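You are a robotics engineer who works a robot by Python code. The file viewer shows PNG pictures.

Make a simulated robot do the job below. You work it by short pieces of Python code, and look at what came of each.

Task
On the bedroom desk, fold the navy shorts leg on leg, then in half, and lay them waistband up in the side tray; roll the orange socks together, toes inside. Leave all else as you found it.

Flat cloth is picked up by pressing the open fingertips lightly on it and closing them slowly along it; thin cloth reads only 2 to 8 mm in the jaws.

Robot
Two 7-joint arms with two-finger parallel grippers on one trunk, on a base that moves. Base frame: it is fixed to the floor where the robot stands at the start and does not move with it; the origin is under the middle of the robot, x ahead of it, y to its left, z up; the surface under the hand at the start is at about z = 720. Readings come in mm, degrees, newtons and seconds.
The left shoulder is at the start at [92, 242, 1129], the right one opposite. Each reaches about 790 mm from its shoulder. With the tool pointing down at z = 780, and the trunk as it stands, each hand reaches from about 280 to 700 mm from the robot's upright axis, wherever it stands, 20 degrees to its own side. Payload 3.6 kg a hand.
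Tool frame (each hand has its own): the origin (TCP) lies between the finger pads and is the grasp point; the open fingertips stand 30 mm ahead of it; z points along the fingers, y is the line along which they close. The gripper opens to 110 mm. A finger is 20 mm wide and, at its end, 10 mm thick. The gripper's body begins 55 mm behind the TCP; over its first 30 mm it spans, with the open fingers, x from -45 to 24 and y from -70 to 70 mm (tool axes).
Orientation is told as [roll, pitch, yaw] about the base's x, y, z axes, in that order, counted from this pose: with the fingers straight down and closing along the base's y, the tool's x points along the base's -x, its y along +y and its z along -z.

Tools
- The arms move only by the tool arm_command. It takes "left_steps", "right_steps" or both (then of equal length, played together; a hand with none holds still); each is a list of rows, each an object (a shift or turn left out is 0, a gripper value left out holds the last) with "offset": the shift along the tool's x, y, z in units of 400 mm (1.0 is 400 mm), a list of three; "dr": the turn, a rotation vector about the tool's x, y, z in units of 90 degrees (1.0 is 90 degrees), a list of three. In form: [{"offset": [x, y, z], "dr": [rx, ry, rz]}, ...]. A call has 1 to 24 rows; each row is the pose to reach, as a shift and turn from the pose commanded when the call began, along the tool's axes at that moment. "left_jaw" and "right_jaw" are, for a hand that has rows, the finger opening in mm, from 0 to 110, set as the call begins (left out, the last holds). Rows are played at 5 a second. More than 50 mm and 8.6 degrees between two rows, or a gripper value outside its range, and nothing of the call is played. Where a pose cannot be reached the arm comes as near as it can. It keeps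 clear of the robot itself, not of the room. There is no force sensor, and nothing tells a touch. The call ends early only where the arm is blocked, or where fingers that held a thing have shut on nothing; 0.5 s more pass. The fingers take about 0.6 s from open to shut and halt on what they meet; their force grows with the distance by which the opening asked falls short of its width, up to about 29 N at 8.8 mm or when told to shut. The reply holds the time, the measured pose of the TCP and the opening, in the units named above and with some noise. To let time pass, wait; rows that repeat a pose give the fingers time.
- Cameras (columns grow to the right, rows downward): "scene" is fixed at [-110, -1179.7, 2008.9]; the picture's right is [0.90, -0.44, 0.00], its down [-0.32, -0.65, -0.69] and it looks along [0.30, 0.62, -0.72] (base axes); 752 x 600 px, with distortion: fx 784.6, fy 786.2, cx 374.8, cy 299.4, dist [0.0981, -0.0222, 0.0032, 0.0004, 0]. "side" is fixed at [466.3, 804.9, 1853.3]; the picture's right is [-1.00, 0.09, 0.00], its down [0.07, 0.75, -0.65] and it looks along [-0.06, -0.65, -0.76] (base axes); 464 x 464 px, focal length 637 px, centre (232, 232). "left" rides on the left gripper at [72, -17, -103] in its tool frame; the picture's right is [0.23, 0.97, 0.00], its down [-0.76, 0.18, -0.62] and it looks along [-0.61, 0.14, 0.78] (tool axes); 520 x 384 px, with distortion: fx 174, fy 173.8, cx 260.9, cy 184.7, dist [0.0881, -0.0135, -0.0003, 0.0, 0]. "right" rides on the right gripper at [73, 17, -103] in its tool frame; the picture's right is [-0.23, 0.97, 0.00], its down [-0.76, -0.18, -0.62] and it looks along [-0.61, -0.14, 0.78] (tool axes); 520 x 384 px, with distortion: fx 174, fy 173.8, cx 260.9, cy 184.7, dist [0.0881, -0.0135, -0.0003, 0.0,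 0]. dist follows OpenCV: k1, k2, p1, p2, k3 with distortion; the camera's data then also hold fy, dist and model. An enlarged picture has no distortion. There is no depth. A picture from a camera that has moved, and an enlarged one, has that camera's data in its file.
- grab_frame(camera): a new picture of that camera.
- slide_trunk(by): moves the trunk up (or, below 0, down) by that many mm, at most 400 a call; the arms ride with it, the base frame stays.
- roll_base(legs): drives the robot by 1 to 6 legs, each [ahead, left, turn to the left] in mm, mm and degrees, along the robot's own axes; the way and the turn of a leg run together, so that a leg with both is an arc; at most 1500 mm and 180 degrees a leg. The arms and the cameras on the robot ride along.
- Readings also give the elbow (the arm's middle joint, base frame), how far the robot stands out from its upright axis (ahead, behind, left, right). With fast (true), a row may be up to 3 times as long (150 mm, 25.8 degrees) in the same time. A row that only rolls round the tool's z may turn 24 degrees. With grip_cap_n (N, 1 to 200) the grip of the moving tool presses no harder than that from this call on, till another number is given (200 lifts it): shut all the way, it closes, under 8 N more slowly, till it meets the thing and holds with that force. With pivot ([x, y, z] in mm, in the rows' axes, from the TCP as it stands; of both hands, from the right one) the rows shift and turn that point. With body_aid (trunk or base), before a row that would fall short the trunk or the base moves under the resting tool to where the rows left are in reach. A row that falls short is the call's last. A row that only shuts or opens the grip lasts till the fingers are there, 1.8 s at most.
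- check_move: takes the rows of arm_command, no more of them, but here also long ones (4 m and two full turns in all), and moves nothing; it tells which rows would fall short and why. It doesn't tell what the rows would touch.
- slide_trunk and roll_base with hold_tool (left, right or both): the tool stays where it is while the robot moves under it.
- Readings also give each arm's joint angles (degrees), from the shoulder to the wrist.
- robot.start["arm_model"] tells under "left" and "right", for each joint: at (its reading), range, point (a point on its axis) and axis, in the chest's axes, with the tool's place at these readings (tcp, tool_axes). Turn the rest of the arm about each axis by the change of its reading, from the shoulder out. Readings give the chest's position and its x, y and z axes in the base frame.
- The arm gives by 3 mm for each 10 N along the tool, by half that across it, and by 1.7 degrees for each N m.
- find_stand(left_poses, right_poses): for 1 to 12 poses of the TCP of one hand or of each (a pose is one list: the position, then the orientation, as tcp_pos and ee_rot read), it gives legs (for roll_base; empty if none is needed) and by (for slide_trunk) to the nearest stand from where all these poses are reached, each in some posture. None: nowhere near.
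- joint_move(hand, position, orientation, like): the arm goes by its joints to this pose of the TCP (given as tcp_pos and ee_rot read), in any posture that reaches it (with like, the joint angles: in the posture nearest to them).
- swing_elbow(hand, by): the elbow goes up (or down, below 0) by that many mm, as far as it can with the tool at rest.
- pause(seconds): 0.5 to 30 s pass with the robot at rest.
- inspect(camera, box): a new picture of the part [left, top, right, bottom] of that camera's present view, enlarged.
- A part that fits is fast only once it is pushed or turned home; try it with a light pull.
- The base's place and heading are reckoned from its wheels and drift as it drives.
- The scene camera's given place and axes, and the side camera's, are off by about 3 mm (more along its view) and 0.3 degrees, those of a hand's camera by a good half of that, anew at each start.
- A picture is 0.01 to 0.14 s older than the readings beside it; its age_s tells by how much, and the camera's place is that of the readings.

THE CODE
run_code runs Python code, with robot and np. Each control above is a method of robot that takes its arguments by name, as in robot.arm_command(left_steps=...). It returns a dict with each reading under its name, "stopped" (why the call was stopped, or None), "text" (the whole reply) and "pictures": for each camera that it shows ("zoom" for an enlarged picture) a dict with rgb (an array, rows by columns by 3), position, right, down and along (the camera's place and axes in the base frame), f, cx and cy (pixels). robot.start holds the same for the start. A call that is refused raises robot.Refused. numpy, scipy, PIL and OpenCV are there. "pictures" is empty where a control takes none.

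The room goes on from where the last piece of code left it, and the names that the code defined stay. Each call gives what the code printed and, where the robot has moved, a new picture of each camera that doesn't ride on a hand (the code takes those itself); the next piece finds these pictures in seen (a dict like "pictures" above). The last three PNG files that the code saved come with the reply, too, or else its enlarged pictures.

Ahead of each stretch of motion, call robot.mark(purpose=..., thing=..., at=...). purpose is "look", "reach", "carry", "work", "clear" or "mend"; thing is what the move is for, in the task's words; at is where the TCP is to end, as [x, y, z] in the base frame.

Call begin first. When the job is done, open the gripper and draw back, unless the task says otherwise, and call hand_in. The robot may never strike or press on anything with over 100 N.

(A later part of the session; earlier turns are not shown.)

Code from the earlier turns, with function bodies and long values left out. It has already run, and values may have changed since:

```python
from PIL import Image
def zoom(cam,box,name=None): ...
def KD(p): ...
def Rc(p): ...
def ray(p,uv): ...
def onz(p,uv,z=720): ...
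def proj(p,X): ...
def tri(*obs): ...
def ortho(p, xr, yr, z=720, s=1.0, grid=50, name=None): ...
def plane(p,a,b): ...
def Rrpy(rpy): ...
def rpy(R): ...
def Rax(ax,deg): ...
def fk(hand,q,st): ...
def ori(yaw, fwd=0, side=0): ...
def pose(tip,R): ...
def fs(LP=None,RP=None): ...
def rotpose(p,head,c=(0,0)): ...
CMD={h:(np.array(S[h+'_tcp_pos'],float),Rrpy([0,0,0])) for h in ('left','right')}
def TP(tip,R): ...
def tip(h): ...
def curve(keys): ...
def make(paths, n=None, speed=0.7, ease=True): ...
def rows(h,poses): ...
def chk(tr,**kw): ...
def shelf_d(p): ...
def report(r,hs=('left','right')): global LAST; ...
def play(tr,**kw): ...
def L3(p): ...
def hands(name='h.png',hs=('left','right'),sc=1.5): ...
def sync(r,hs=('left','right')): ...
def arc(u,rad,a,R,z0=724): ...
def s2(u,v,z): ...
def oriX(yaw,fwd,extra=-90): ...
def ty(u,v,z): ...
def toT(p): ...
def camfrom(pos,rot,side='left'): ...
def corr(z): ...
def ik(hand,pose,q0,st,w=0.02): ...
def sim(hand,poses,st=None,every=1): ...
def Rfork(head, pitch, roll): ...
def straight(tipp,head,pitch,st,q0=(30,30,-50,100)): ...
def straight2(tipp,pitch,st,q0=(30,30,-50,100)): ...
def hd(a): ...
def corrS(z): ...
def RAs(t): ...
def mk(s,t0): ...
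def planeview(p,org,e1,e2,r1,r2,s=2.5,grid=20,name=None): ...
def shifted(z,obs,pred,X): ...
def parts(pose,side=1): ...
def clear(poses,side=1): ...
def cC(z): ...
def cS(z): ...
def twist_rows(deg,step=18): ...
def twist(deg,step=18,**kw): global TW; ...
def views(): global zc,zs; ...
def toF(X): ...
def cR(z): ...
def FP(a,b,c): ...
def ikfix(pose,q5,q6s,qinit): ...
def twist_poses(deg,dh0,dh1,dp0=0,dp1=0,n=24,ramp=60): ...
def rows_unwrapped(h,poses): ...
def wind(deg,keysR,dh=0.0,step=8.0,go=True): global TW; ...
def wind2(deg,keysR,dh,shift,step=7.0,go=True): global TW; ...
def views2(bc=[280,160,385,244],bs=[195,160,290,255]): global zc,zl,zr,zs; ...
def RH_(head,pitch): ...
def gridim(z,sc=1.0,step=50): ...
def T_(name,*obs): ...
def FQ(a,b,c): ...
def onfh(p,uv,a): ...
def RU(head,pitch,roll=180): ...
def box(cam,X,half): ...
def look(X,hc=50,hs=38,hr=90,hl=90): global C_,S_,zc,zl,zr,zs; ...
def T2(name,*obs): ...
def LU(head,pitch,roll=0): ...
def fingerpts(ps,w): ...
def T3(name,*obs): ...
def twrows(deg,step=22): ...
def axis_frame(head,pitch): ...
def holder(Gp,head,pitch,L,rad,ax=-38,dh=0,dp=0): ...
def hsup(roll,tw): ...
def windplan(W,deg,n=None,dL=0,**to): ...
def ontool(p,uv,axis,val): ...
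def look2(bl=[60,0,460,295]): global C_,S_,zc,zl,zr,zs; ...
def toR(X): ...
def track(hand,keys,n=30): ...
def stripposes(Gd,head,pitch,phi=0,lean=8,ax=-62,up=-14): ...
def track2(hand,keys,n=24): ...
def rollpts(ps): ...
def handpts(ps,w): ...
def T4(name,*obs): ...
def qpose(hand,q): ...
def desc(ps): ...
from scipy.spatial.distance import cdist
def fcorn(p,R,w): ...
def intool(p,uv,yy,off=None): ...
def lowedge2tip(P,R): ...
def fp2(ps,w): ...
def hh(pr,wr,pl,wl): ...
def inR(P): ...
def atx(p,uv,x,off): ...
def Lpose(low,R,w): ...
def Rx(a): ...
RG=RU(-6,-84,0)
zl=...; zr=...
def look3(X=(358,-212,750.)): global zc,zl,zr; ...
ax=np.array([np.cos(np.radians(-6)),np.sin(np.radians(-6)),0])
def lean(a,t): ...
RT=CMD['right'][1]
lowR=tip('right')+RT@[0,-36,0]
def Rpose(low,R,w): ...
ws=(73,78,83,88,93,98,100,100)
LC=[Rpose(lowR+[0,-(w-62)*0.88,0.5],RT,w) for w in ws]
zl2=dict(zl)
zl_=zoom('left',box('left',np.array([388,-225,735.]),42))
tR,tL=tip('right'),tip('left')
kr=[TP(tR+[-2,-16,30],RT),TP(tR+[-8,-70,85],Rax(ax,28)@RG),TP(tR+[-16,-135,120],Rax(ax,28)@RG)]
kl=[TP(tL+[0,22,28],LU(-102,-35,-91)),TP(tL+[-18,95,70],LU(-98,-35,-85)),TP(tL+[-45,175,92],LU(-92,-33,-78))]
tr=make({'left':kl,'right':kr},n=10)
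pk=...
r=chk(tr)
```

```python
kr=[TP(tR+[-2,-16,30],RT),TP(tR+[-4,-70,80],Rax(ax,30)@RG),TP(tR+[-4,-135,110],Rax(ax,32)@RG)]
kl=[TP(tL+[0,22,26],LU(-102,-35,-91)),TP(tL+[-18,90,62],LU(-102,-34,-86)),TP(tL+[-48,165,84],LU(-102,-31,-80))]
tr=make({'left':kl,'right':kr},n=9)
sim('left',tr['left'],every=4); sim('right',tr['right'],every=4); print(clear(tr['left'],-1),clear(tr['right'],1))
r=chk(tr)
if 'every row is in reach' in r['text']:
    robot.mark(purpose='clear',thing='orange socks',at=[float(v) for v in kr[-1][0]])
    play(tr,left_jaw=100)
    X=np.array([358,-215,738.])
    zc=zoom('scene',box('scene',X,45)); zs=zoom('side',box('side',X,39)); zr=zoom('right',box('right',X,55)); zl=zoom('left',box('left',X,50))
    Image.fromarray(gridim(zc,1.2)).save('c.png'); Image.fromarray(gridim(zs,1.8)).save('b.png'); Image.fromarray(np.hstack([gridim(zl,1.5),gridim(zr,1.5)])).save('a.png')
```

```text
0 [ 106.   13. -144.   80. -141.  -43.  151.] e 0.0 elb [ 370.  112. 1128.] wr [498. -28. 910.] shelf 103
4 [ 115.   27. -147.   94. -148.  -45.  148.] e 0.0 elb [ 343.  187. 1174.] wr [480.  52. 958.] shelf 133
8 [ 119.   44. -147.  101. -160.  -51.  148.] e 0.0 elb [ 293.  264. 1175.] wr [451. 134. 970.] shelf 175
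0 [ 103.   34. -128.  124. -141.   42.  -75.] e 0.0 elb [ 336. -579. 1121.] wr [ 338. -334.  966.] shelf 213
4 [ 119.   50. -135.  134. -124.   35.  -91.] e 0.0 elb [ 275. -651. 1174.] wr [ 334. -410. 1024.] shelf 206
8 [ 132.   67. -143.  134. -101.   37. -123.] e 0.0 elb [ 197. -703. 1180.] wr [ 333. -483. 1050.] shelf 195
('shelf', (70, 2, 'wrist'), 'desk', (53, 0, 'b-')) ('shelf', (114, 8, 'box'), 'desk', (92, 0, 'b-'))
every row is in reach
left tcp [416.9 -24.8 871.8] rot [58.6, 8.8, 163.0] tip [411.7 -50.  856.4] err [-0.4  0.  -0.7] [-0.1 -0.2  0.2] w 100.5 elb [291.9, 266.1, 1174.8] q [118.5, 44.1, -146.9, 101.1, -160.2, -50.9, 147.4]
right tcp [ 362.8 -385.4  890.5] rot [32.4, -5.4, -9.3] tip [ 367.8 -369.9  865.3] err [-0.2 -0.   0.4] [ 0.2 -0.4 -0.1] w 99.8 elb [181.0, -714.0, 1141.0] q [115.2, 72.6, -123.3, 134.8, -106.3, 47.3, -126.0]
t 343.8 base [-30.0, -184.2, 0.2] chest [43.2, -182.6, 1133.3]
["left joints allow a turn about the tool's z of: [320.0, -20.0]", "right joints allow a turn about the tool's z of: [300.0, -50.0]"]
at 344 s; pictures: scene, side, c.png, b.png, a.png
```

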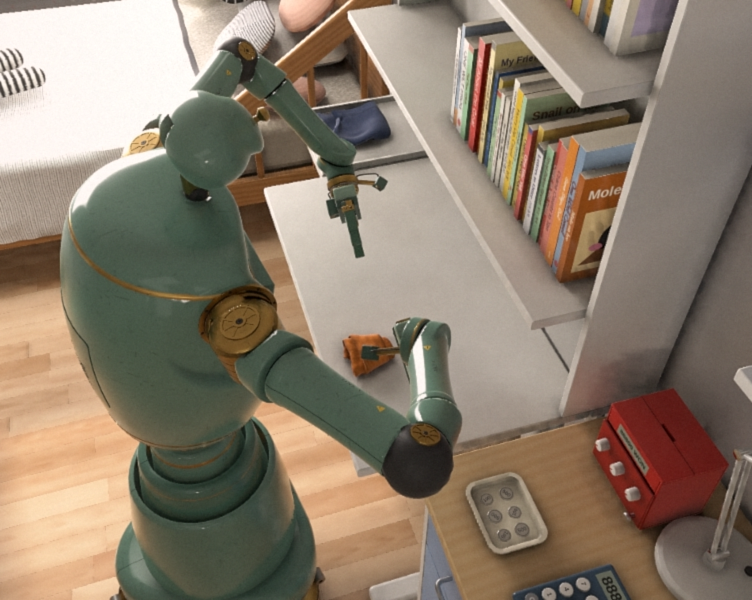

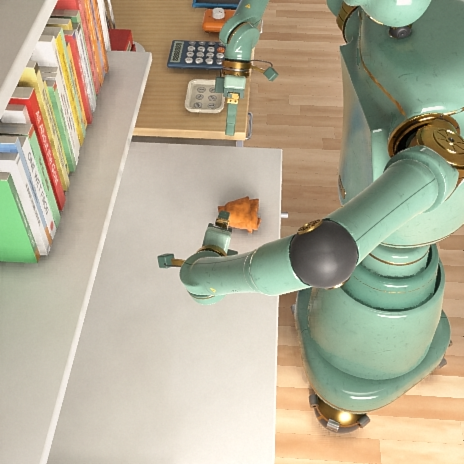

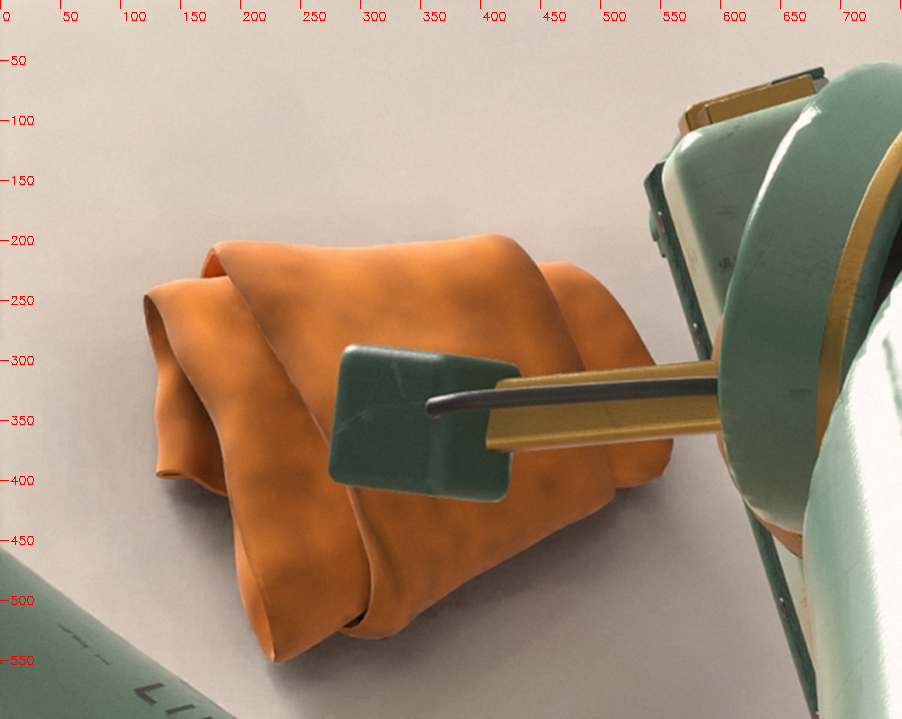

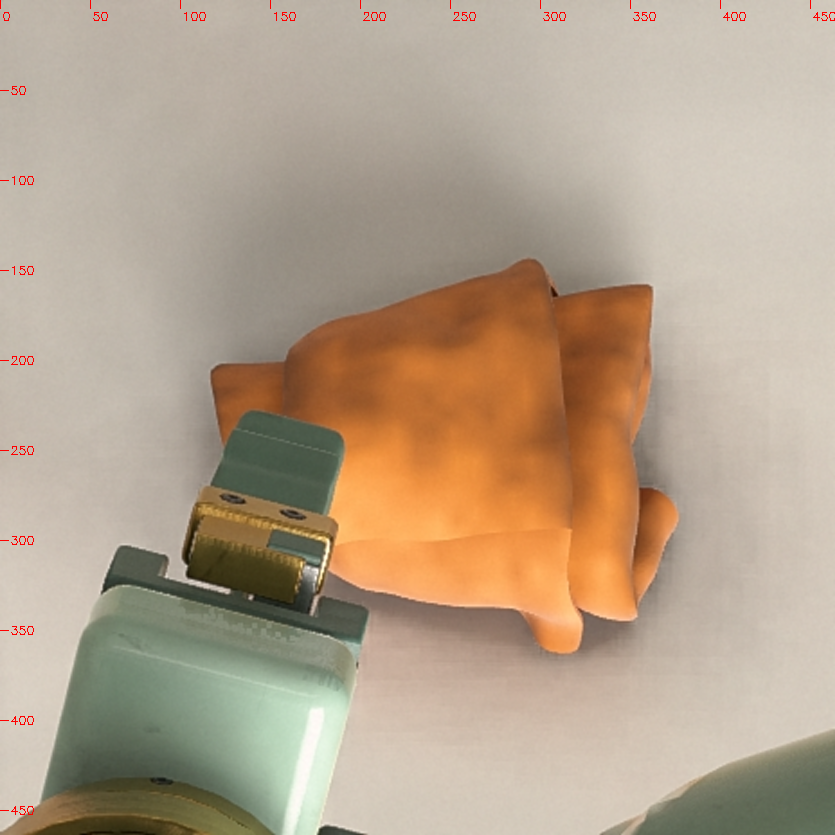

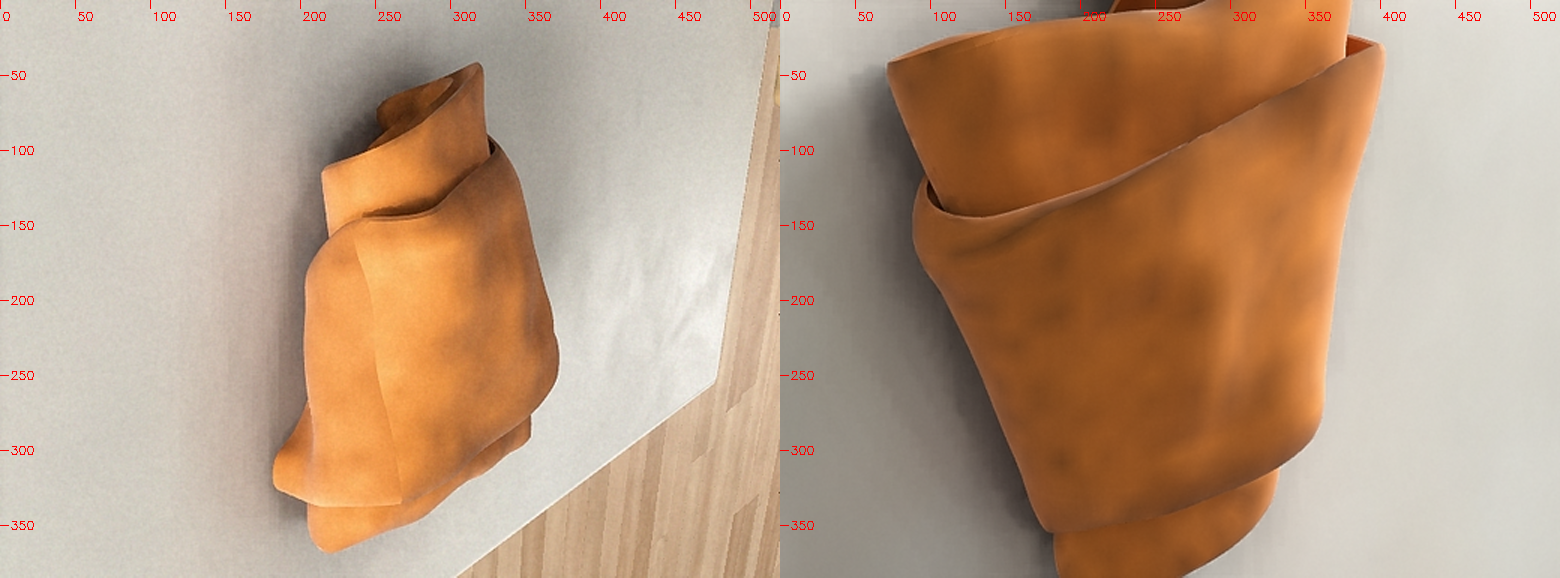

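```python
S_=cS(zs); C_=cC(zc); zs0=zs; bs=box('side',X,39)
for nm,a,b in [('A -y heel',(228,550),(361,159)),('B -y',(320,531),(295,144)),('t1 -y',(555,395),(118,205)),('B +y corner',(178,205),(320,350)),('A +y corner',(122,246),(353,340)),('A cuff corner',(131,395),(374,280))]:
    print(nm,tri((C_,a),(S_,b)))
zl2=dict(zl); zl2['position']=np.array(zl['position'])+np.array([10,0,0.])
print('band top heel side',tri((S_,(316,294)),(zl2,(267,334))))
r=robot.pause(seconds=6); report(r)
zs=zoom('side',bs); m=lambda z:(z['rgb'][...,0].astype(int)-z['rgb'][...,2]>70)
print('outline change px',(m(zs)^m(zs0)).sum(),'of',m(zs0).sum())
zt=zoom('scene',[300,85,430,189]); Image.fromarray(zt['rgb']).save('a.png')
s0=robot.start['pictures']; f1=robot.grab_frame(camera='scene')['pictures']['scene']; f2=robot.grab_frame(camera='side')['pictures']['side']
Image.fromarray(np.hstack([s0['scene']['rgb'],f1['rgb']])).save('b.png'); Image.fromarray(np.hstack([s0['side']['rgb'],f2['rgb']])).save('c.png')
```

```text
A -y heel (array([ 298.3, -268.2,  735.4]), [0.5, 0.5])
B -y (array([ 322.5, -275.3,  738.4]), [2.8, 2.8])
t1 -y (array([ 397.2, -255.8,  729.9]), [2.7, 2.7])
B +y corner (array([ 330. , -163.9,  739.9]), [2.2, 2.2])
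A +y corner (array([ 314.2, -168.9,  737.7]), [0.1, 0.1])
A cuff corner (array([ 299.9, -207.6,  728.2]), [0.9, 0.9])
band top heel side (array([ 328.4, -186.3,  751.1]), [3.1, 3.1])
left tcp [417.1 -25.  871.7] rot [58.6, 8.7, 163.0] tip [411.9 -50.2 856.2] err [-0.2 -0.2 -0.8] [-0.  -0.1  0.2] w 100.5 elb [292.1, 264.9, 1174.9] q [118.5, 44.0, -146.9, 101.0, -160.1, -51.0, 147.5]
right tcp [ 362.8 -385.2  890.4] rot [32.3, -5.3, -9.3] tip [ 367.7 -369.8  865.2] err [-0.2  0.2  0.3] [ 0.1 -0.2 -0.1] w 99.8 elb [182.1, -714.1, 1142.1] q [115.2, 72.5, -123.4, 134.8, -106.4, 47.3, -125.9]
t 349.8 base [-30.0, -184.2, 0.2] chest [43.2, -182.6, 1133.3]
outline change px 732 of 35359
at 350 s; pictures: scene, side, a.png, b.png, c.png
```

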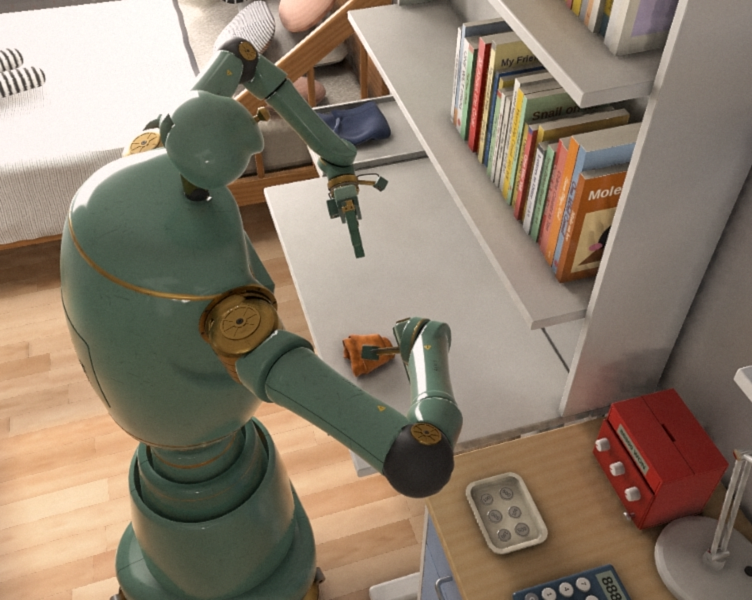

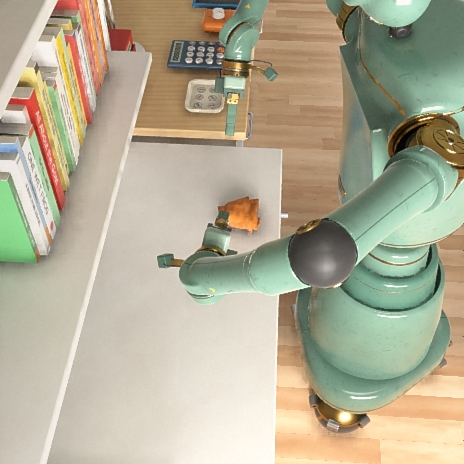

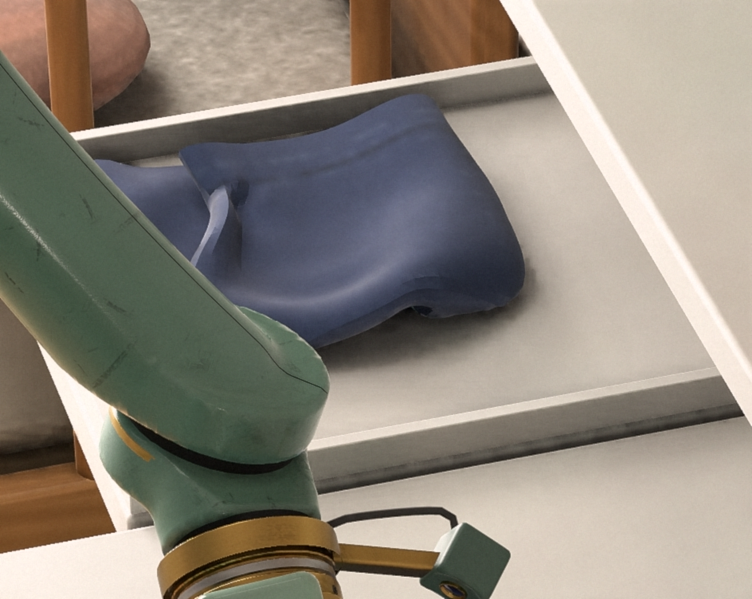

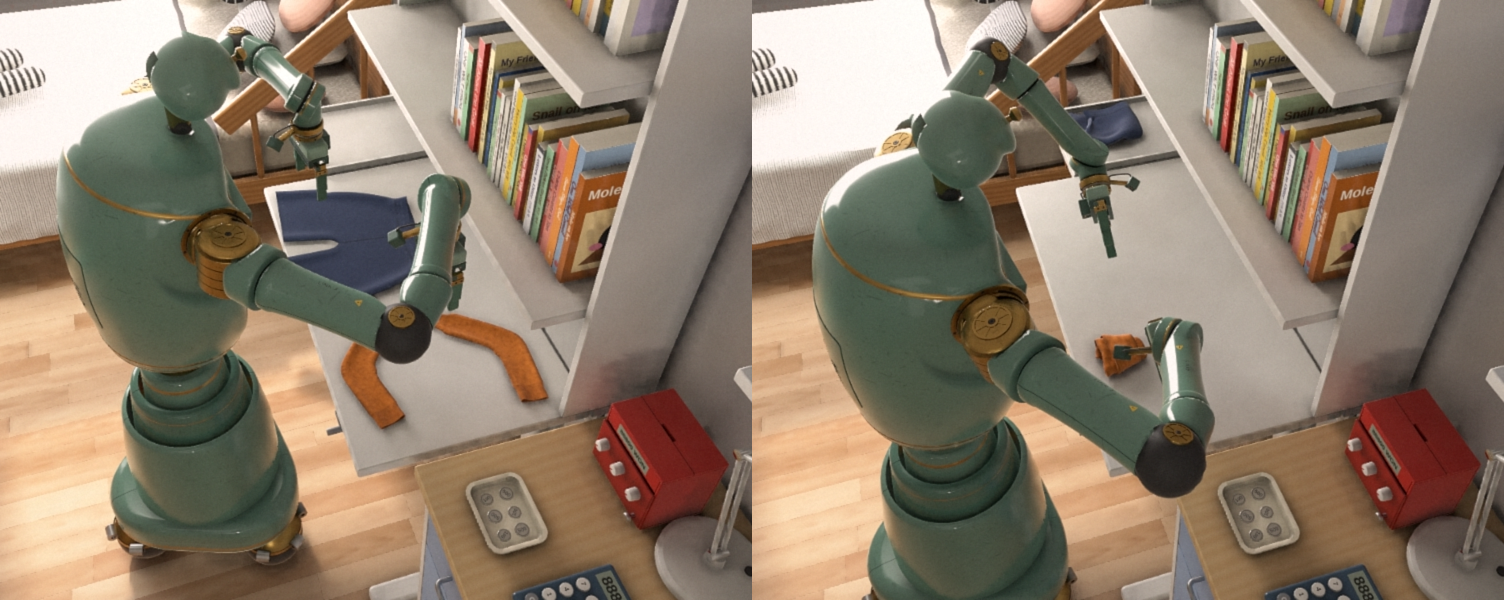

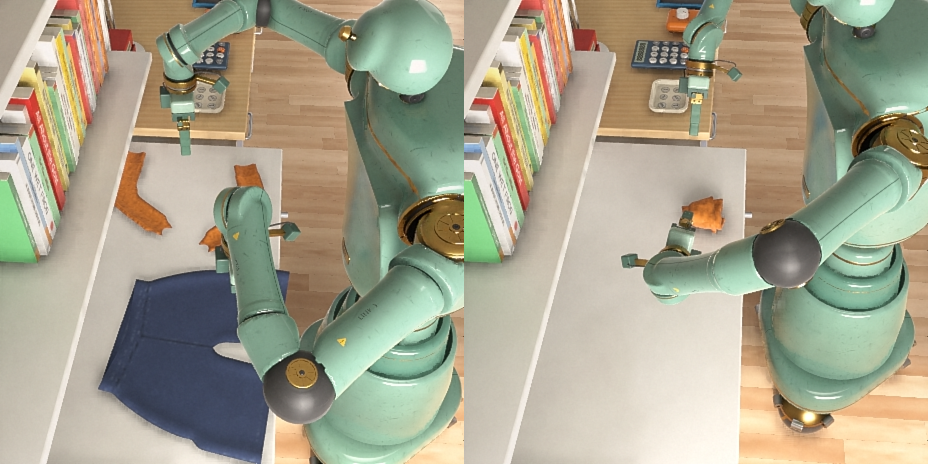

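```python
ps=cC(s0['scene']); a=ortho(ps,(240,680),(-440,-60),z=723,s=2.2,grid=50,name='a.png')
sp=np.array([onz(ps,uv,723) for uv in ((441,322),(470,330),(500,340),(517,358),(527,380),(535,400))]); print(sp.round(),np.linalg.norm(np.diff(sp,axis=0),axis=1).sum())
```

```text
[[ 536. -205.  723.]
 [ 581. -253.  723.]
 [ 624. -305.  723.]
 [ 629. -363.  723.]
 [ 616. -421.  723.]
 [ 602. -470.  723.]] 302.74240784269864
at 350 s; pictures: a.png
```

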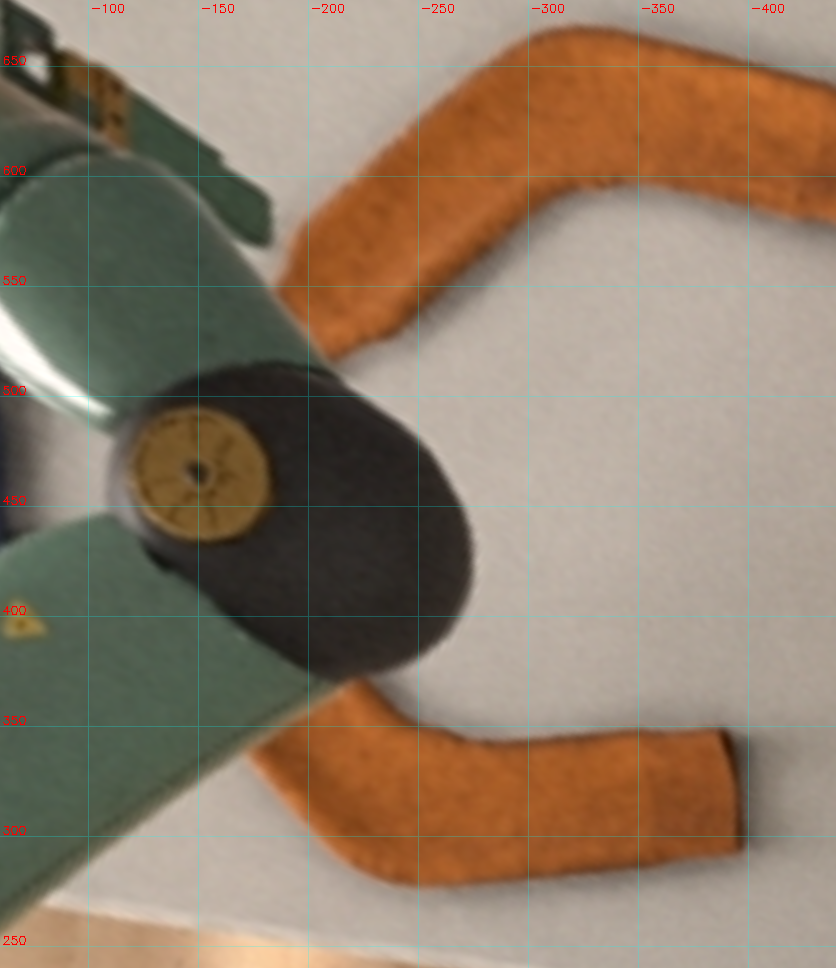

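Request:
hand_in()

```text
Handed in.
```

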